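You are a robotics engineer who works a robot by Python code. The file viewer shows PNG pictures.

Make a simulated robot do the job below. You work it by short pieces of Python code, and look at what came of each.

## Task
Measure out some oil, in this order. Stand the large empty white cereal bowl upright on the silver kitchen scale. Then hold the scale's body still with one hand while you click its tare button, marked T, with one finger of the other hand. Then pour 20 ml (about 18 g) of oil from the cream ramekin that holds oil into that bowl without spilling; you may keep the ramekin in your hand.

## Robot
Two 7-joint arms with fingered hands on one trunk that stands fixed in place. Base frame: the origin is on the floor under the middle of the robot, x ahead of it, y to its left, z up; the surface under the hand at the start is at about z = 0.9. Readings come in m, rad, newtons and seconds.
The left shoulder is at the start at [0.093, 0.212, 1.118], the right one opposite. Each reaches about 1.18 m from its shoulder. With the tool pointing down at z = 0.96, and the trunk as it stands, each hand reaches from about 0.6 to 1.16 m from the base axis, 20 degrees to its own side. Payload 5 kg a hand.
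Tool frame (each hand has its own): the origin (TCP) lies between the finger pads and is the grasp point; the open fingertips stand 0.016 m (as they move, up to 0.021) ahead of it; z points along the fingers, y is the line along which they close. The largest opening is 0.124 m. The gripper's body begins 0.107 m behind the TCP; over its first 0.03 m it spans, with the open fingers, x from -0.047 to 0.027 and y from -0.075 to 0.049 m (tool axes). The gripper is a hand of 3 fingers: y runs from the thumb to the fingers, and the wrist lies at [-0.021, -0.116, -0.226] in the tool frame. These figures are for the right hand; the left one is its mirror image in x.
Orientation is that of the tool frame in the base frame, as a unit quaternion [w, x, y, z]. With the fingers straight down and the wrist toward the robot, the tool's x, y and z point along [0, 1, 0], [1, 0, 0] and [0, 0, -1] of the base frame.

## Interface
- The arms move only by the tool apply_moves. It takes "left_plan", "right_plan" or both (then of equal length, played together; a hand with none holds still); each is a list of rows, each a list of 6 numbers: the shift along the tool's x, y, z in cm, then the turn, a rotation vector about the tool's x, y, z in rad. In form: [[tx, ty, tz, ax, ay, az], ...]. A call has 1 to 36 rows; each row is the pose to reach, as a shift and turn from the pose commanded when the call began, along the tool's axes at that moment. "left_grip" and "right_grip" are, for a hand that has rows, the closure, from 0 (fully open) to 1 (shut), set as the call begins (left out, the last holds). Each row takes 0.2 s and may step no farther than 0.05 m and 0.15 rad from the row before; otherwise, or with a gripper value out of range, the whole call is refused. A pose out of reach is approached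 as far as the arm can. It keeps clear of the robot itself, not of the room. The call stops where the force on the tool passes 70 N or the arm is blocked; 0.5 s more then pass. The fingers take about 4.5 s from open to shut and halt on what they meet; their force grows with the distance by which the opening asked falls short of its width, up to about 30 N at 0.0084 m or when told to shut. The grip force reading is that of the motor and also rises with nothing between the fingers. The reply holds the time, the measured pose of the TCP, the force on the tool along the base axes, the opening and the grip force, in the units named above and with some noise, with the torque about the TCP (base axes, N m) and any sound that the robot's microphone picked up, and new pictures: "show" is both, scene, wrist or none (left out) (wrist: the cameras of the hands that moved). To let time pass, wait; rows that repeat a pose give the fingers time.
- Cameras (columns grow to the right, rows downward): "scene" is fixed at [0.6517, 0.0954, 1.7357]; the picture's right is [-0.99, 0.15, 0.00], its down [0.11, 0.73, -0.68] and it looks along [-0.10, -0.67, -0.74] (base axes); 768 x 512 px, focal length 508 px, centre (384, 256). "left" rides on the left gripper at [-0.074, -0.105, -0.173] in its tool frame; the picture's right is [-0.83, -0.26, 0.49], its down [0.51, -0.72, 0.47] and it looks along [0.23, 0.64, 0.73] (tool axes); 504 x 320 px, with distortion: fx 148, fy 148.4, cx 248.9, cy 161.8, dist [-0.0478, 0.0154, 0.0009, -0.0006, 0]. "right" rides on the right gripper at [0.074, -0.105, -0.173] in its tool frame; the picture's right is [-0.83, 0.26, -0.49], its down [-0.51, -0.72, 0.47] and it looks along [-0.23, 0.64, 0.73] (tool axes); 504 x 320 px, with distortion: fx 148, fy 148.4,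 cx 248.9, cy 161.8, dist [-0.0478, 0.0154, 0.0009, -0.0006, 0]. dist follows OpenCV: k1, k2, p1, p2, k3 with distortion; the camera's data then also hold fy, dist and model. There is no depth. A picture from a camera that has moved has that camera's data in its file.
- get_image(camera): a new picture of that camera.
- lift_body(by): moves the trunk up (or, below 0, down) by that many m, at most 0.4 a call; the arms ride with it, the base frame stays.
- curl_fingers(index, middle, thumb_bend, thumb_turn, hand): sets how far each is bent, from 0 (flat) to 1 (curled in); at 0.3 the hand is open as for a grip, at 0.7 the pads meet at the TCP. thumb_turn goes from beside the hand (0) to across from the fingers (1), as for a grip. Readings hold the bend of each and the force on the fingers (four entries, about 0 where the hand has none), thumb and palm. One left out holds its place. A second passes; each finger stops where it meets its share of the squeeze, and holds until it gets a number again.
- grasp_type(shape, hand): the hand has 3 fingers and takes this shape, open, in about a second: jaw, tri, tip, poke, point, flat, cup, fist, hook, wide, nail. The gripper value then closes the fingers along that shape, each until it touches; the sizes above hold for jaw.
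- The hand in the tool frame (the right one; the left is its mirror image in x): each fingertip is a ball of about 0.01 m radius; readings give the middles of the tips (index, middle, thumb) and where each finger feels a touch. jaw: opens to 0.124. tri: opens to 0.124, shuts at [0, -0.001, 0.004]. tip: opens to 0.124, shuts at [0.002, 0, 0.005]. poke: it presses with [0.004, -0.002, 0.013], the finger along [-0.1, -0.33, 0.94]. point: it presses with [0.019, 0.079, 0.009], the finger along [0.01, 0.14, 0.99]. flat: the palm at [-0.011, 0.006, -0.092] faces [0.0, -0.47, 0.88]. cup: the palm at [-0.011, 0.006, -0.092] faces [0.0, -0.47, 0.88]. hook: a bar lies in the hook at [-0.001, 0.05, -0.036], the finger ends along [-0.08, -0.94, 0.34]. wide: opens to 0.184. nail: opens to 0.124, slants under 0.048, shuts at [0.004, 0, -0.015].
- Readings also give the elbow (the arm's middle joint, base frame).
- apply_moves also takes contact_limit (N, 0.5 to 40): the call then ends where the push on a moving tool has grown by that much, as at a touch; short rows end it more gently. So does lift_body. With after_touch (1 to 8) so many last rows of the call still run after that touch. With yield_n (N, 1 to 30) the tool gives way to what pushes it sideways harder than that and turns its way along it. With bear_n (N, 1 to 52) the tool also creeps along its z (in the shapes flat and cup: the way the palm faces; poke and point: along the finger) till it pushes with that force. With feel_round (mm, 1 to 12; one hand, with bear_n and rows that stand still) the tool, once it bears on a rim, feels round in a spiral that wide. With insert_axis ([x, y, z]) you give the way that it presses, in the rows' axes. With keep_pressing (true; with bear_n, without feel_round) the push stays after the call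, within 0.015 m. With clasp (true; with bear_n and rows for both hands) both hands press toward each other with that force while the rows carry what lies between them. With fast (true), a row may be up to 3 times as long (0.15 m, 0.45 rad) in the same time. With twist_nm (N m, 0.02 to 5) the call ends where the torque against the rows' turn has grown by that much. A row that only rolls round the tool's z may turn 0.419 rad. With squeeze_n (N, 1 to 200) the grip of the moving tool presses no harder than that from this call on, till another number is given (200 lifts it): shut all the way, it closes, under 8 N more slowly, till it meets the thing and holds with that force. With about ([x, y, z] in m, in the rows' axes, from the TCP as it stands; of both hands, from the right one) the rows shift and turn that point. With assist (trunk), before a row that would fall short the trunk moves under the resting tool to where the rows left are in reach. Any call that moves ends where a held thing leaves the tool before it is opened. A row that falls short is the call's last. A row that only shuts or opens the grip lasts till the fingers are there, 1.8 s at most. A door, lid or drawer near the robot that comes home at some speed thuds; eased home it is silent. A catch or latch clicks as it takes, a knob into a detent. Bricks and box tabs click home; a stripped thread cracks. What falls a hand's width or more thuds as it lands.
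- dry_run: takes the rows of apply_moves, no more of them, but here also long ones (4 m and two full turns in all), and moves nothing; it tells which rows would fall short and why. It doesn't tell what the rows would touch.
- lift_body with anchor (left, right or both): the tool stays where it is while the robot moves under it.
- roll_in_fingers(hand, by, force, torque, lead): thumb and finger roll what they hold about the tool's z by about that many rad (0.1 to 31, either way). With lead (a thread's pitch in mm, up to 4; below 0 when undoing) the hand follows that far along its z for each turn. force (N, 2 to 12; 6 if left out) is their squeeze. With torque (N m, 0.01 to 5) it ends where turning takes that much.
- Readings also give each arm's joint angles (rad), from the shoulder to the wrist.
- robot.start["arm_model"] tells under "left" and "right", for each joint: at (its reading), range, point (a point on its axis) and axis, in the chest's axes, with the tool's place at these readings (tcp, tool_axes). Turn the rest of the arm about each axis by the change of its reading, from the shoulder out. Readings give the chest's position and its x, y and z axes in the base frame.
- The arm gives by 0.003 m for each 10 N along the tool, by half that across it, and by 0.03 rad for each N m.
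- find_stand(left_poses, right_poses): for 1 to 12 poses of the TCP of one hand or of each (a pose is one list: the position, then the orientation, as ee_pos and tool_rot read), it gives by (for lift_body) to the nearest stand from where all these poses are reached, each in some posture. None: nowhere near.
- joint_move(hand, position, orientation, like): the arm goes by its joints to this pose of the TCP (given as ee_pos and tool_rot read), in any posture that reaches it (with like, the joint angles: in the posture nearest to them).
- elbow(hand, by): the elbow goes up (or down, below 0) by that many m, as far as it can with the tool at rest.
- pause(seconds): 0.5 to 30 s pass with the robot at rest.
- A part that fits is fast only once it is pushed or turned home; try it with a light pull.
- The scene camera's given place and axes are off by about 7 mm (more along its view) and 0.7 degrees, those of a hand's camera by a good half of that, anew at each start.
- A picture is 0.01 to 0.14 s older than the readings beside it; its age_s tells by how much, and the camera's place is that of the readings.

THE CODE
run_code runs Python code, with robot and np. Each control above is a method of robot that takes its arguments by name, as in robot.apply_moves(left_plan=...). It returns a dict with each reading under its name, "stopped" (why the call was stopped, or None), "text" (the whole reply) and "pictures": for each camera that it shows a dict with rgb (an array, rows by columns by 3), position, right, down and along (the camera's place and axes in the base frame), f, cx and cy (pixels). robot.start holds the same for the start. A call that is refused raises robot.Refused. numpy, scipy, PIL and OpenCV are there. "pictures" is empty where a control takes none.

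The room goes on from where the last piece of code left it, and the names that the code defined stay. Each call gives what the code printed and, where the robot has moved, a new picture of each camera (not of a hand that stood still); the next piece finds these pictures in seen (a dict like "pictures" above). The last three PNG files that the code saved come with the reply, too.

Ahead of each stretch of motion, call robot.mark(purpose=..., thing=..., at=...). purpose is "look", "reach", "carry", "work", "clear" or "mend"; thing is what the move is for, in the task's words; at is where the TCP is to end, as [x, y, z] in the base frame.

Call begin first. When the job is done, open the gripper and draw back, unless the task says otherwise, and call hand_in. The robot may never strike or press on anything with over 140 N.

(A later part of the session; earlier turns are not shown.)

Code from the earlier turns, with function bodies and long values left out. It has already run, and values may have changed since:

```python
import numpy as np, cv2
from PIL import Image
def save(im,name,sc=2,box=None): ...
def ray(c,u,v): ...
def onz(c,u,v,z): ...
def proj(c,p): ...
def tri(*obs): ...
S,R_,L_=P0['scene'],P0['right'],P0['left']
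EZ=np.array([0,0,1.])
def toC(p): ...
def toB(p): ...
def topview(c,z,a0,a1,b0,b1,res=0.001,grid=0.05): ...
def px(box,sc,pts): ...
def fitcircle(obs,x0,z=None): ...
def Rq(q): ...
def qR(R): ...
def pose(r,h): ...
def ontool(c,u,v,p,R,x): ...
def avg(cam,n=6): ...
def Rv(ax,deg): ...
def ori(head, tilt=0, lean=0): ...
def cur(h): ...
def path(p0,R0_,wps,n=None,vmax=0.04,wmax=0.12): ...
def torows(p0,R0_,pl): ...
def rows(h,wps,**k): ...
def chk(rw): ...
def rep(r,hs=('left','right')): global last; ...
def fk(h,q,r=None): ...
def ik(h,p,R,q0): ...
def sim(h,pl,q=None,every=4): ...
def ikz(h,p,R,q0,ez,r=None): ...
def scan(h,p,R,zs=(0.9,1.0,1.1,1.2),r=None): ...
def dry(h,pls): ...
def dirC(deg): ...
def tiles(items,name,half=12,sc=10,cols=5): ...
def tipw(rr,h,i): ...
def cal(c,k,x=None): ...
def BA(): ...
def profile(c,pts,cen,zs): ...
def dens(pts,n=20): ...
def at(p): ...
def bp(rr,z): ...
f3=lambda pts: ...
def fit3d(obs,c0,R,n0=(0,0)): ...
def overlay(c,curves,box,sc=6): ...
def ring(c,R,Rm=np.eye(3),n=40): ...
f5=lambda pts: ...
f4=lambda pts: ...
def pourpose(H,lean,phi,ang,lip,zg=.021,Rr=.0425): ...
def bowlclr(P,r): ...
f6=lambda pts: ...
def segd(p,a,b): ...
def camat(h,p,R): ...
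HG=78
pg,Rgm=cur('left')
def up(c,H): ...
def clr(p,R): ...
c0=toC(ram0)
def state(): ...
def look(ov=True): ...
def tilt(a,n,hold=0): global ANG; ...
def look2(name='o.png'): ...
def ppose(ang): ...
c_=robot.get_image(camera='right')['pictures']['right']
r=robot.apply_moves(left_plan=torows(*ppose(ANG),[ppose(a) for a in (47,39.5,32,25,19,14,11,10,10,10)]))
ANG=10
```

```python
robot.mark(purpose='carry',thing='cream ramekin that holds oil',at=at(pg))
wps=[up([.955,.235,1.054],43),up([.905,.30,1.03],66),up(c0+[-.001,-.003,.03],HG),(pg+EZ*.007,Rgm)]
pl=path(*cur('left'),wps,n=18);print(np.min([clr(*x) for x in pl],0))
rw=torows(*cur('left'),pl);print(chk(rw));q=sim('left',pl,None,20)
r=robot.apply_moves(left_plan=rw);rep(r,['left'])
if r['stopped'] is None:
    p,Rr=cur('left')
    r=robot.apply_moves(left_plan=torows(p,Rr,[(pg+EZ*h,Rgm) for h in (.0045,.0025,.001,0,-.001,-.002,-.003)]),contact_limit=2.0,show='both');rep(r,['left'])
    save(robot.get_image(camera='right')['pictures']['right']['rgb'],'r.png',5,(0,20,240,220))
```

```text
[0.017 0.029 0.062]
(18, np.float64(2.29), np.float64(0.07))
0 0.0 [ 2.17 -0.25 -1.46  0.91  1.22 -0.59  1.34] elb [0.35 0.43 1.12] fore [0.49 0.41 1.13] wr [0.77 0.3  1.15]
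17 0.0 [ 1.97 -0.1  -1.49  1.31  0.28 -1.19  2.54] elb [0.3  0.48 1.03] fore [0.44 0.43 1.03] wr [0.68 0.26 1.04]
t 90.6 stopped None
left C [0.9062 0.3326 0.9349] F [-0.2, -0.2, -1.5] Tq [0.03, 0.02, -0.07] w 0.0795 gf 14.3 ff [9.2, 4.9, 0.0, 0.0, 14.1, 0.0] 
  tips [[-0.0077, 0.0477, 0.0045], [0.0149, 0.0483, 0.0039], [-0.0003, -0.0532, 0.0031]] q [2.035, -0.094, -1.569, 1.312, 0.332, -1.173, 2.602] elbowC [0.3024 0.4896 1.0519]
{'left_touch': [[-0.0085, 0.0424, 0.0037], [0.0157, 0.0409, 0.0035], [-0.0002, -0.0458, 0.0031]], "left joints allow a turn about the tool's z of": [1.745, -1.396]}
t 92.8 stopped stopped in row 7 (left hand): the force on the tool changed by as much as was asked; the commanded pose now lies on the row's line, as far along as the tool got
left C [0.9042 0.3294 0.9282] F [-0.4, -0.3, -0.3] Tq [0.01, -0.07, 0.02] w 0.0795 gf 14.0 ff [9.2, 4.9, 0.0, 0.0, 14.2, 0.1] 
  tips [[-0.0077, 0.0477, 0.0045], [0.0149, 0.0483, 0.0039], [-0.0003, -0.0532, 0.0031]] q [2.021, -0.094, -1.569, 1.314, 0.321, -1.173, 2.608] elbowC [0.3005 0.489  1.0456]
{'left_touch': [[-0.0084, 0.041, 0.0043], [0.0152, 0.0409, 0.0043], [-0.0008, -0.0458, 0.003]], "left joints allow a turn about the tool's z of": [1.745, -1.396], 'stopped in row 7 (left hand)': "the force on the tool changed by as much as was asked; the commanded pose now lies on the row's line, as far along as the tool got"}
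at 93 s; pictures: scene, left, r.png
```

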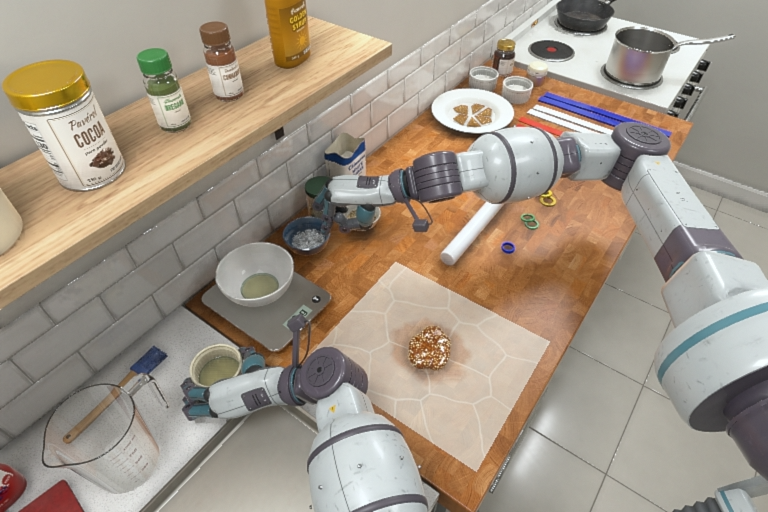

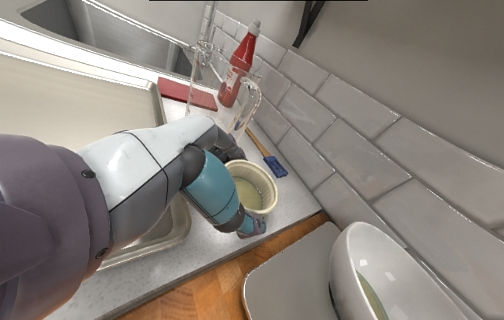

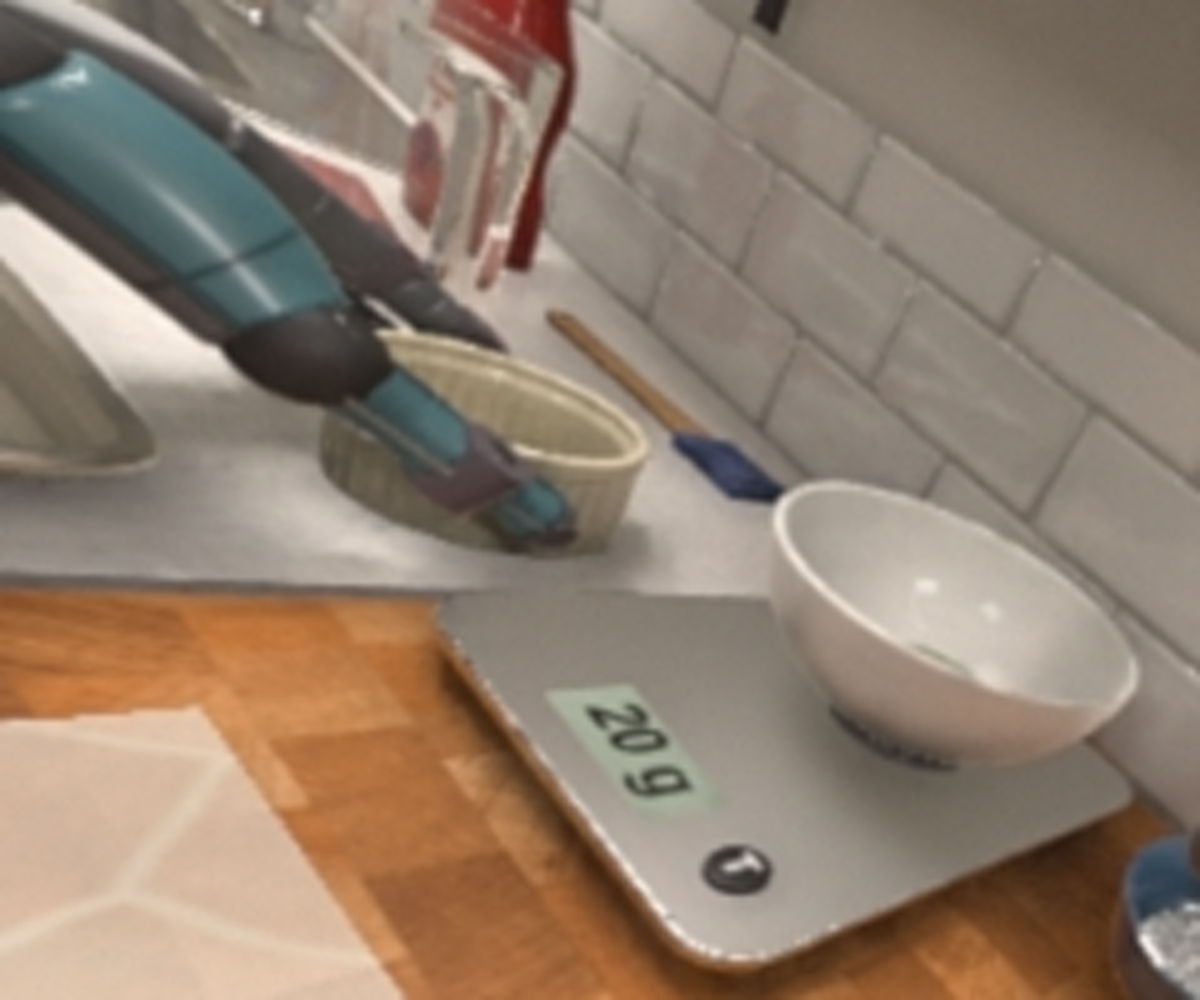

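```python
p,Rr=cur('left');e=p-Rr[:,2]*.13+EZ*.06
robot.mark(purpose='clear',thing='cream ramekin that holds oil',at=at(e))
r=robot.apply_moves(left_plan=[[0]*6],left_grip=0.15);rep(r,['left'])
if max(r['left_finger forces'])<.6:
    rl=rows('left',[(p-Rr[:,2]*.06+EZ*.014,Rr),(e,Rr)],n=10)
    rr_=rows('right',[(toB([.84,-.05,1.06]),cur('right')[1])],n=10)
    r=robot.apply_moves(left_plan=rl,right_plan=rr_);rep(r)
    r=robot.grasp_type(shape='jaw',hand='right');rep(r,['right'])
Sf=avg('scene',3)
Image.fromarray(np.hstack([overlay(S,[],(0,110,400,512),2),overlay(Sf,[],(0,110,400,512),2)])).save('o.png')
save(Sf['rgb'],'s.png',6,(170,220,350,410))
```

```text
t 94.1 stopped None
left C [0.9042 0.3294 0.9282] F [-0.4, -0.7, -0.4] Tq [0.02, 0.04, -0.01] w 0.1055 gf 0.1 ff [0.0, 0.0, 0.1, 0.1, 0.0, 0.1] 
  tips [[-0.0095, 0.0631, 0.005], [0.0156, 0.0624, 0.0053], [-0.0002, -0.064, 0.002]] q [2.021, -0.094, -1.567, 1.314, 0.323, -1.173, 2.606] elbowC [0.3005 0.489  1.0456]
{'left_mean force': [0.02, 0.07, 0.09], 'right_mean force': [0.24, -0.1, 0.08], "left joints allow a turn about the tool's z of": [1.745, -1.396]}
t 96.4 stopped None
left C [0.7972 0.3513 1.0587] F [-0.8, 0.3, 0.3] Tq [0.0, -0.03, -0.02] w 0.1054 gf 0.1 ff [0.1, 0.0, 0.0, 0.1, 0.0, 0.0] 
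  tips [[-0.0079, 0.0625, 0.0044], [0.0156, 0.0624, 0.0053], [-0.0002, -0.064, 0.002]] q [2.149, 0.115, -1.452, 1.691, 0.469, -1.382, 2.557] elbowC [0.24   0.566  1.1075]
right C [ 0.8403 -0.052   1.0607] F [1.5, -0.1, 0.0] Tq [-0.02, 0.01, -0.01] w 0.0 gf 0.1 ff [0.0, 0.0, 0.0, 0.0, 0.1, 0.0] 
  tips [[0.0054, 0.0012, 0.0043], [-0.0134, -0.0048, -0.0561], [0.0079, -0.0049, -0.0501]] q [-0.698, 1.134, 1.59, 2.25, 0.972, -0.864, 0.716] elbowC [ 0.4162 -0.5177  1.0757]
{"left joints allow a turn about the tool's z of": [6.283, -1.396], "right joints allow a turn about the tool's z of": [1.571, -2.967]}
t 97.3 stopped None
right C [ 0.8408 -0.0521  1.0602] F [0.4, -0.4, 0.1] Tq [0.03, -0.01, 0.01] w 0.115 gf 0.1 ff [0.0, 0.0, 0.0, 0.0, 0.0, 0.1] 
  tips [[0.0081, 0.0673, 0.0057], [-0.0165, 0.0622, 0.0057], [-0.0003, -0.0684, 0.0034]] q [-0.698, 1.134, 1.592, 2.25, 0.974, -0.866, 0.714] elbowC [ 0.4165 -0.5165  1.0733]
at 97 s; pictures: scene, right, left, o.png, s.png
```

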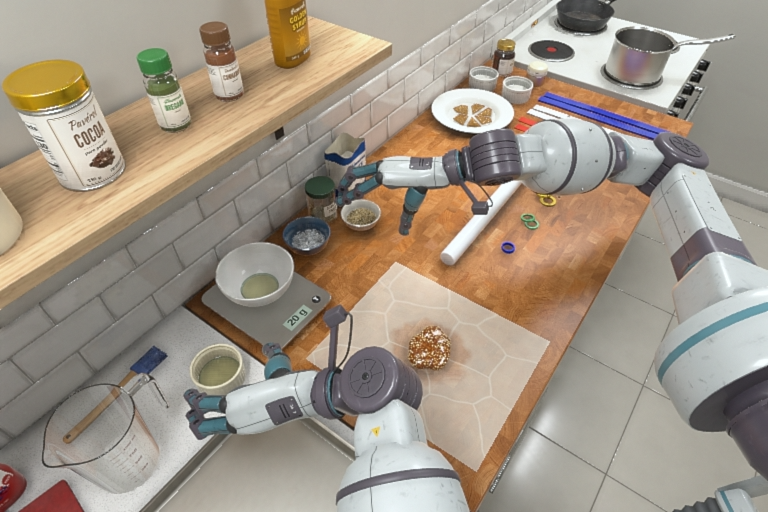

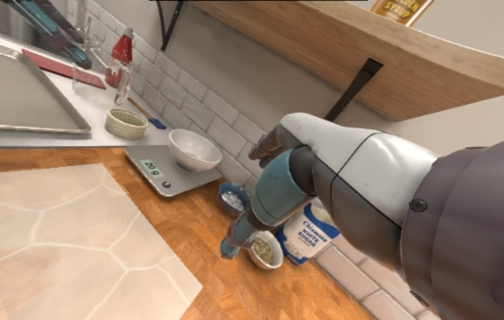

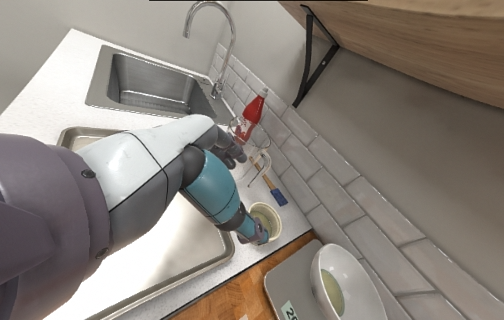

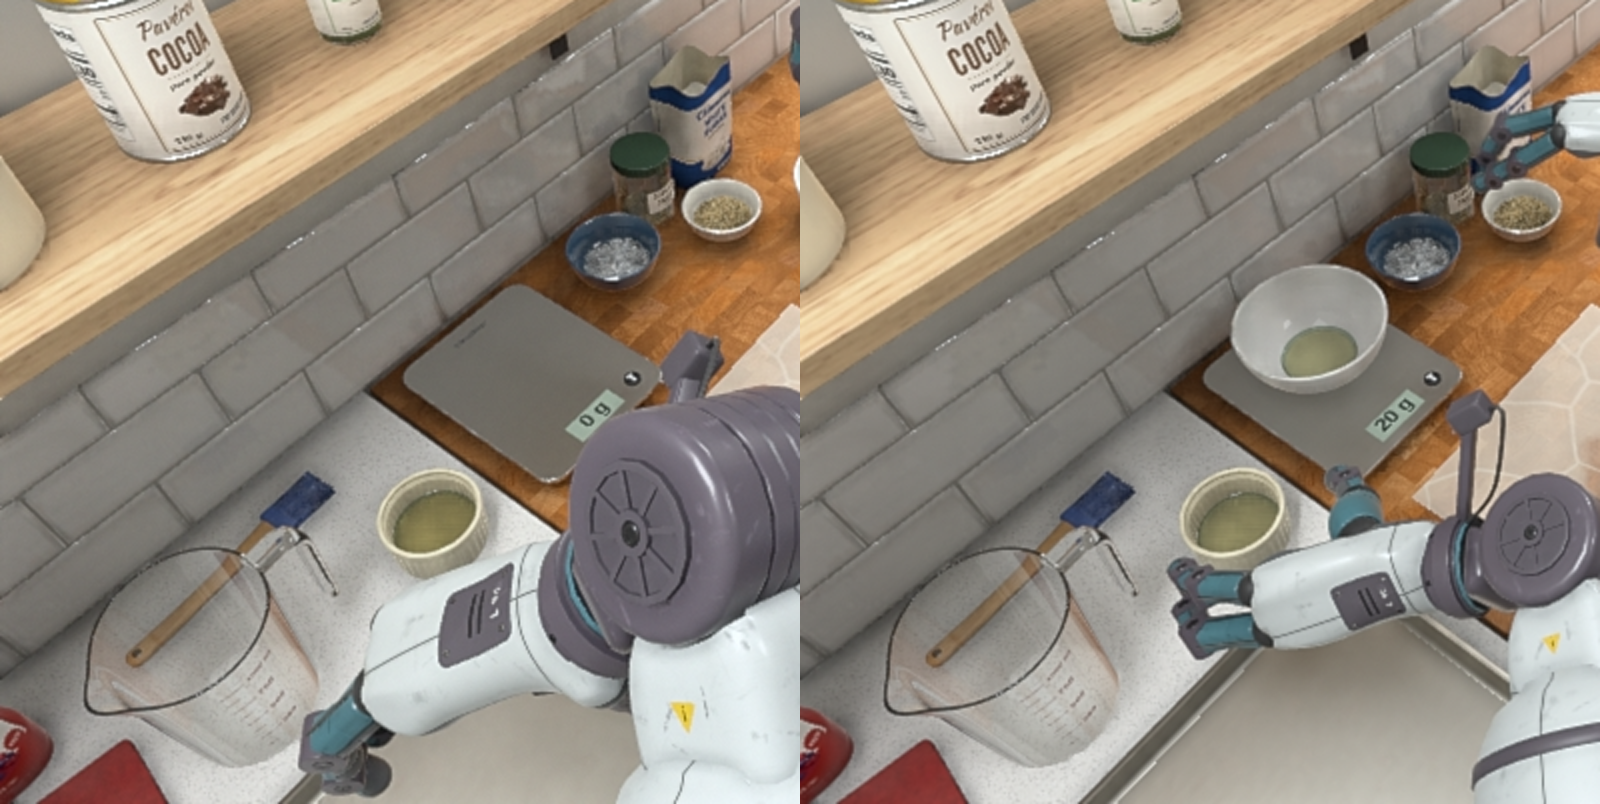

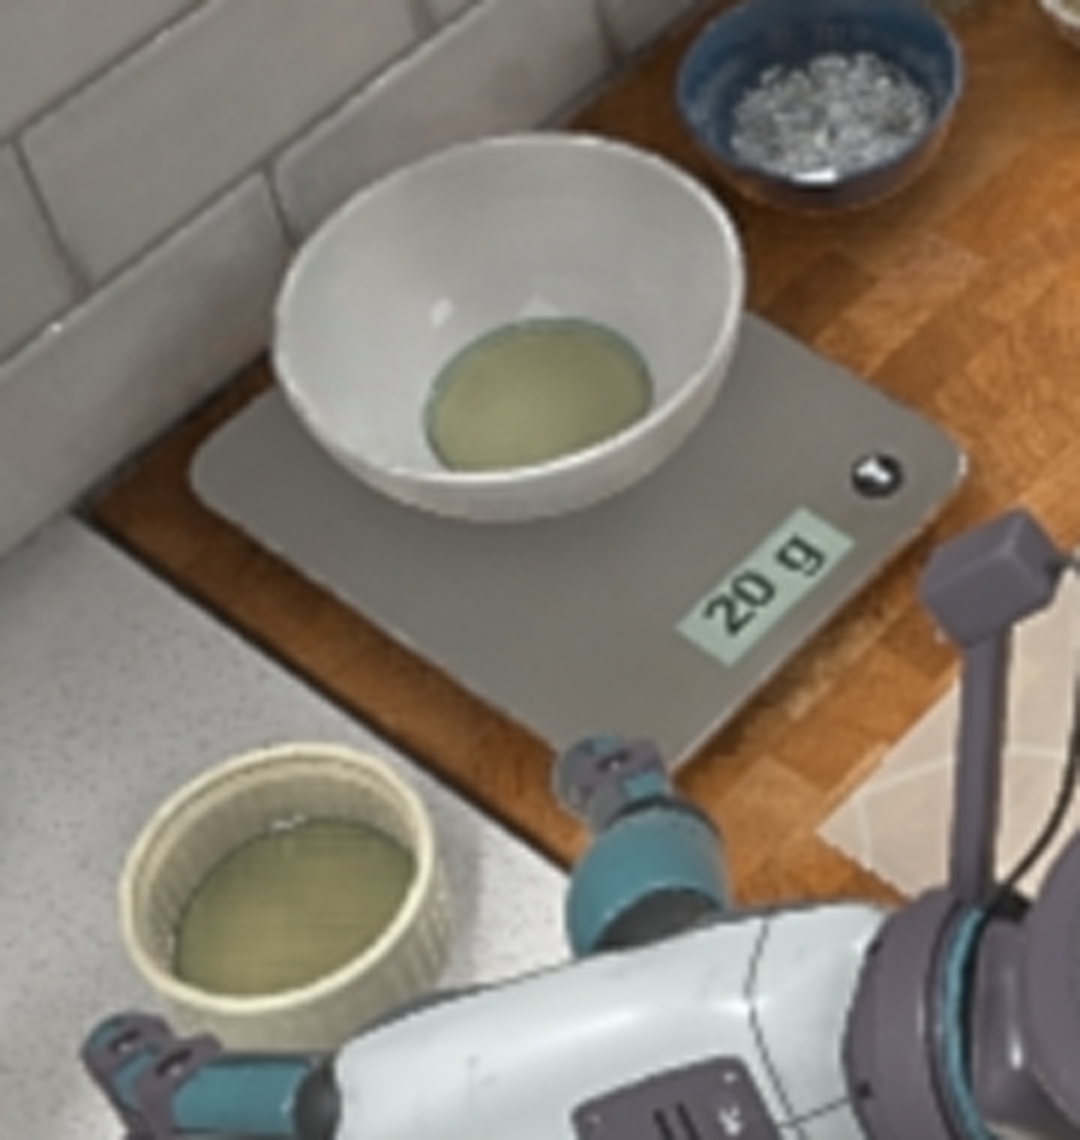

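Request:
hand_in()

```text
Handed in.
```

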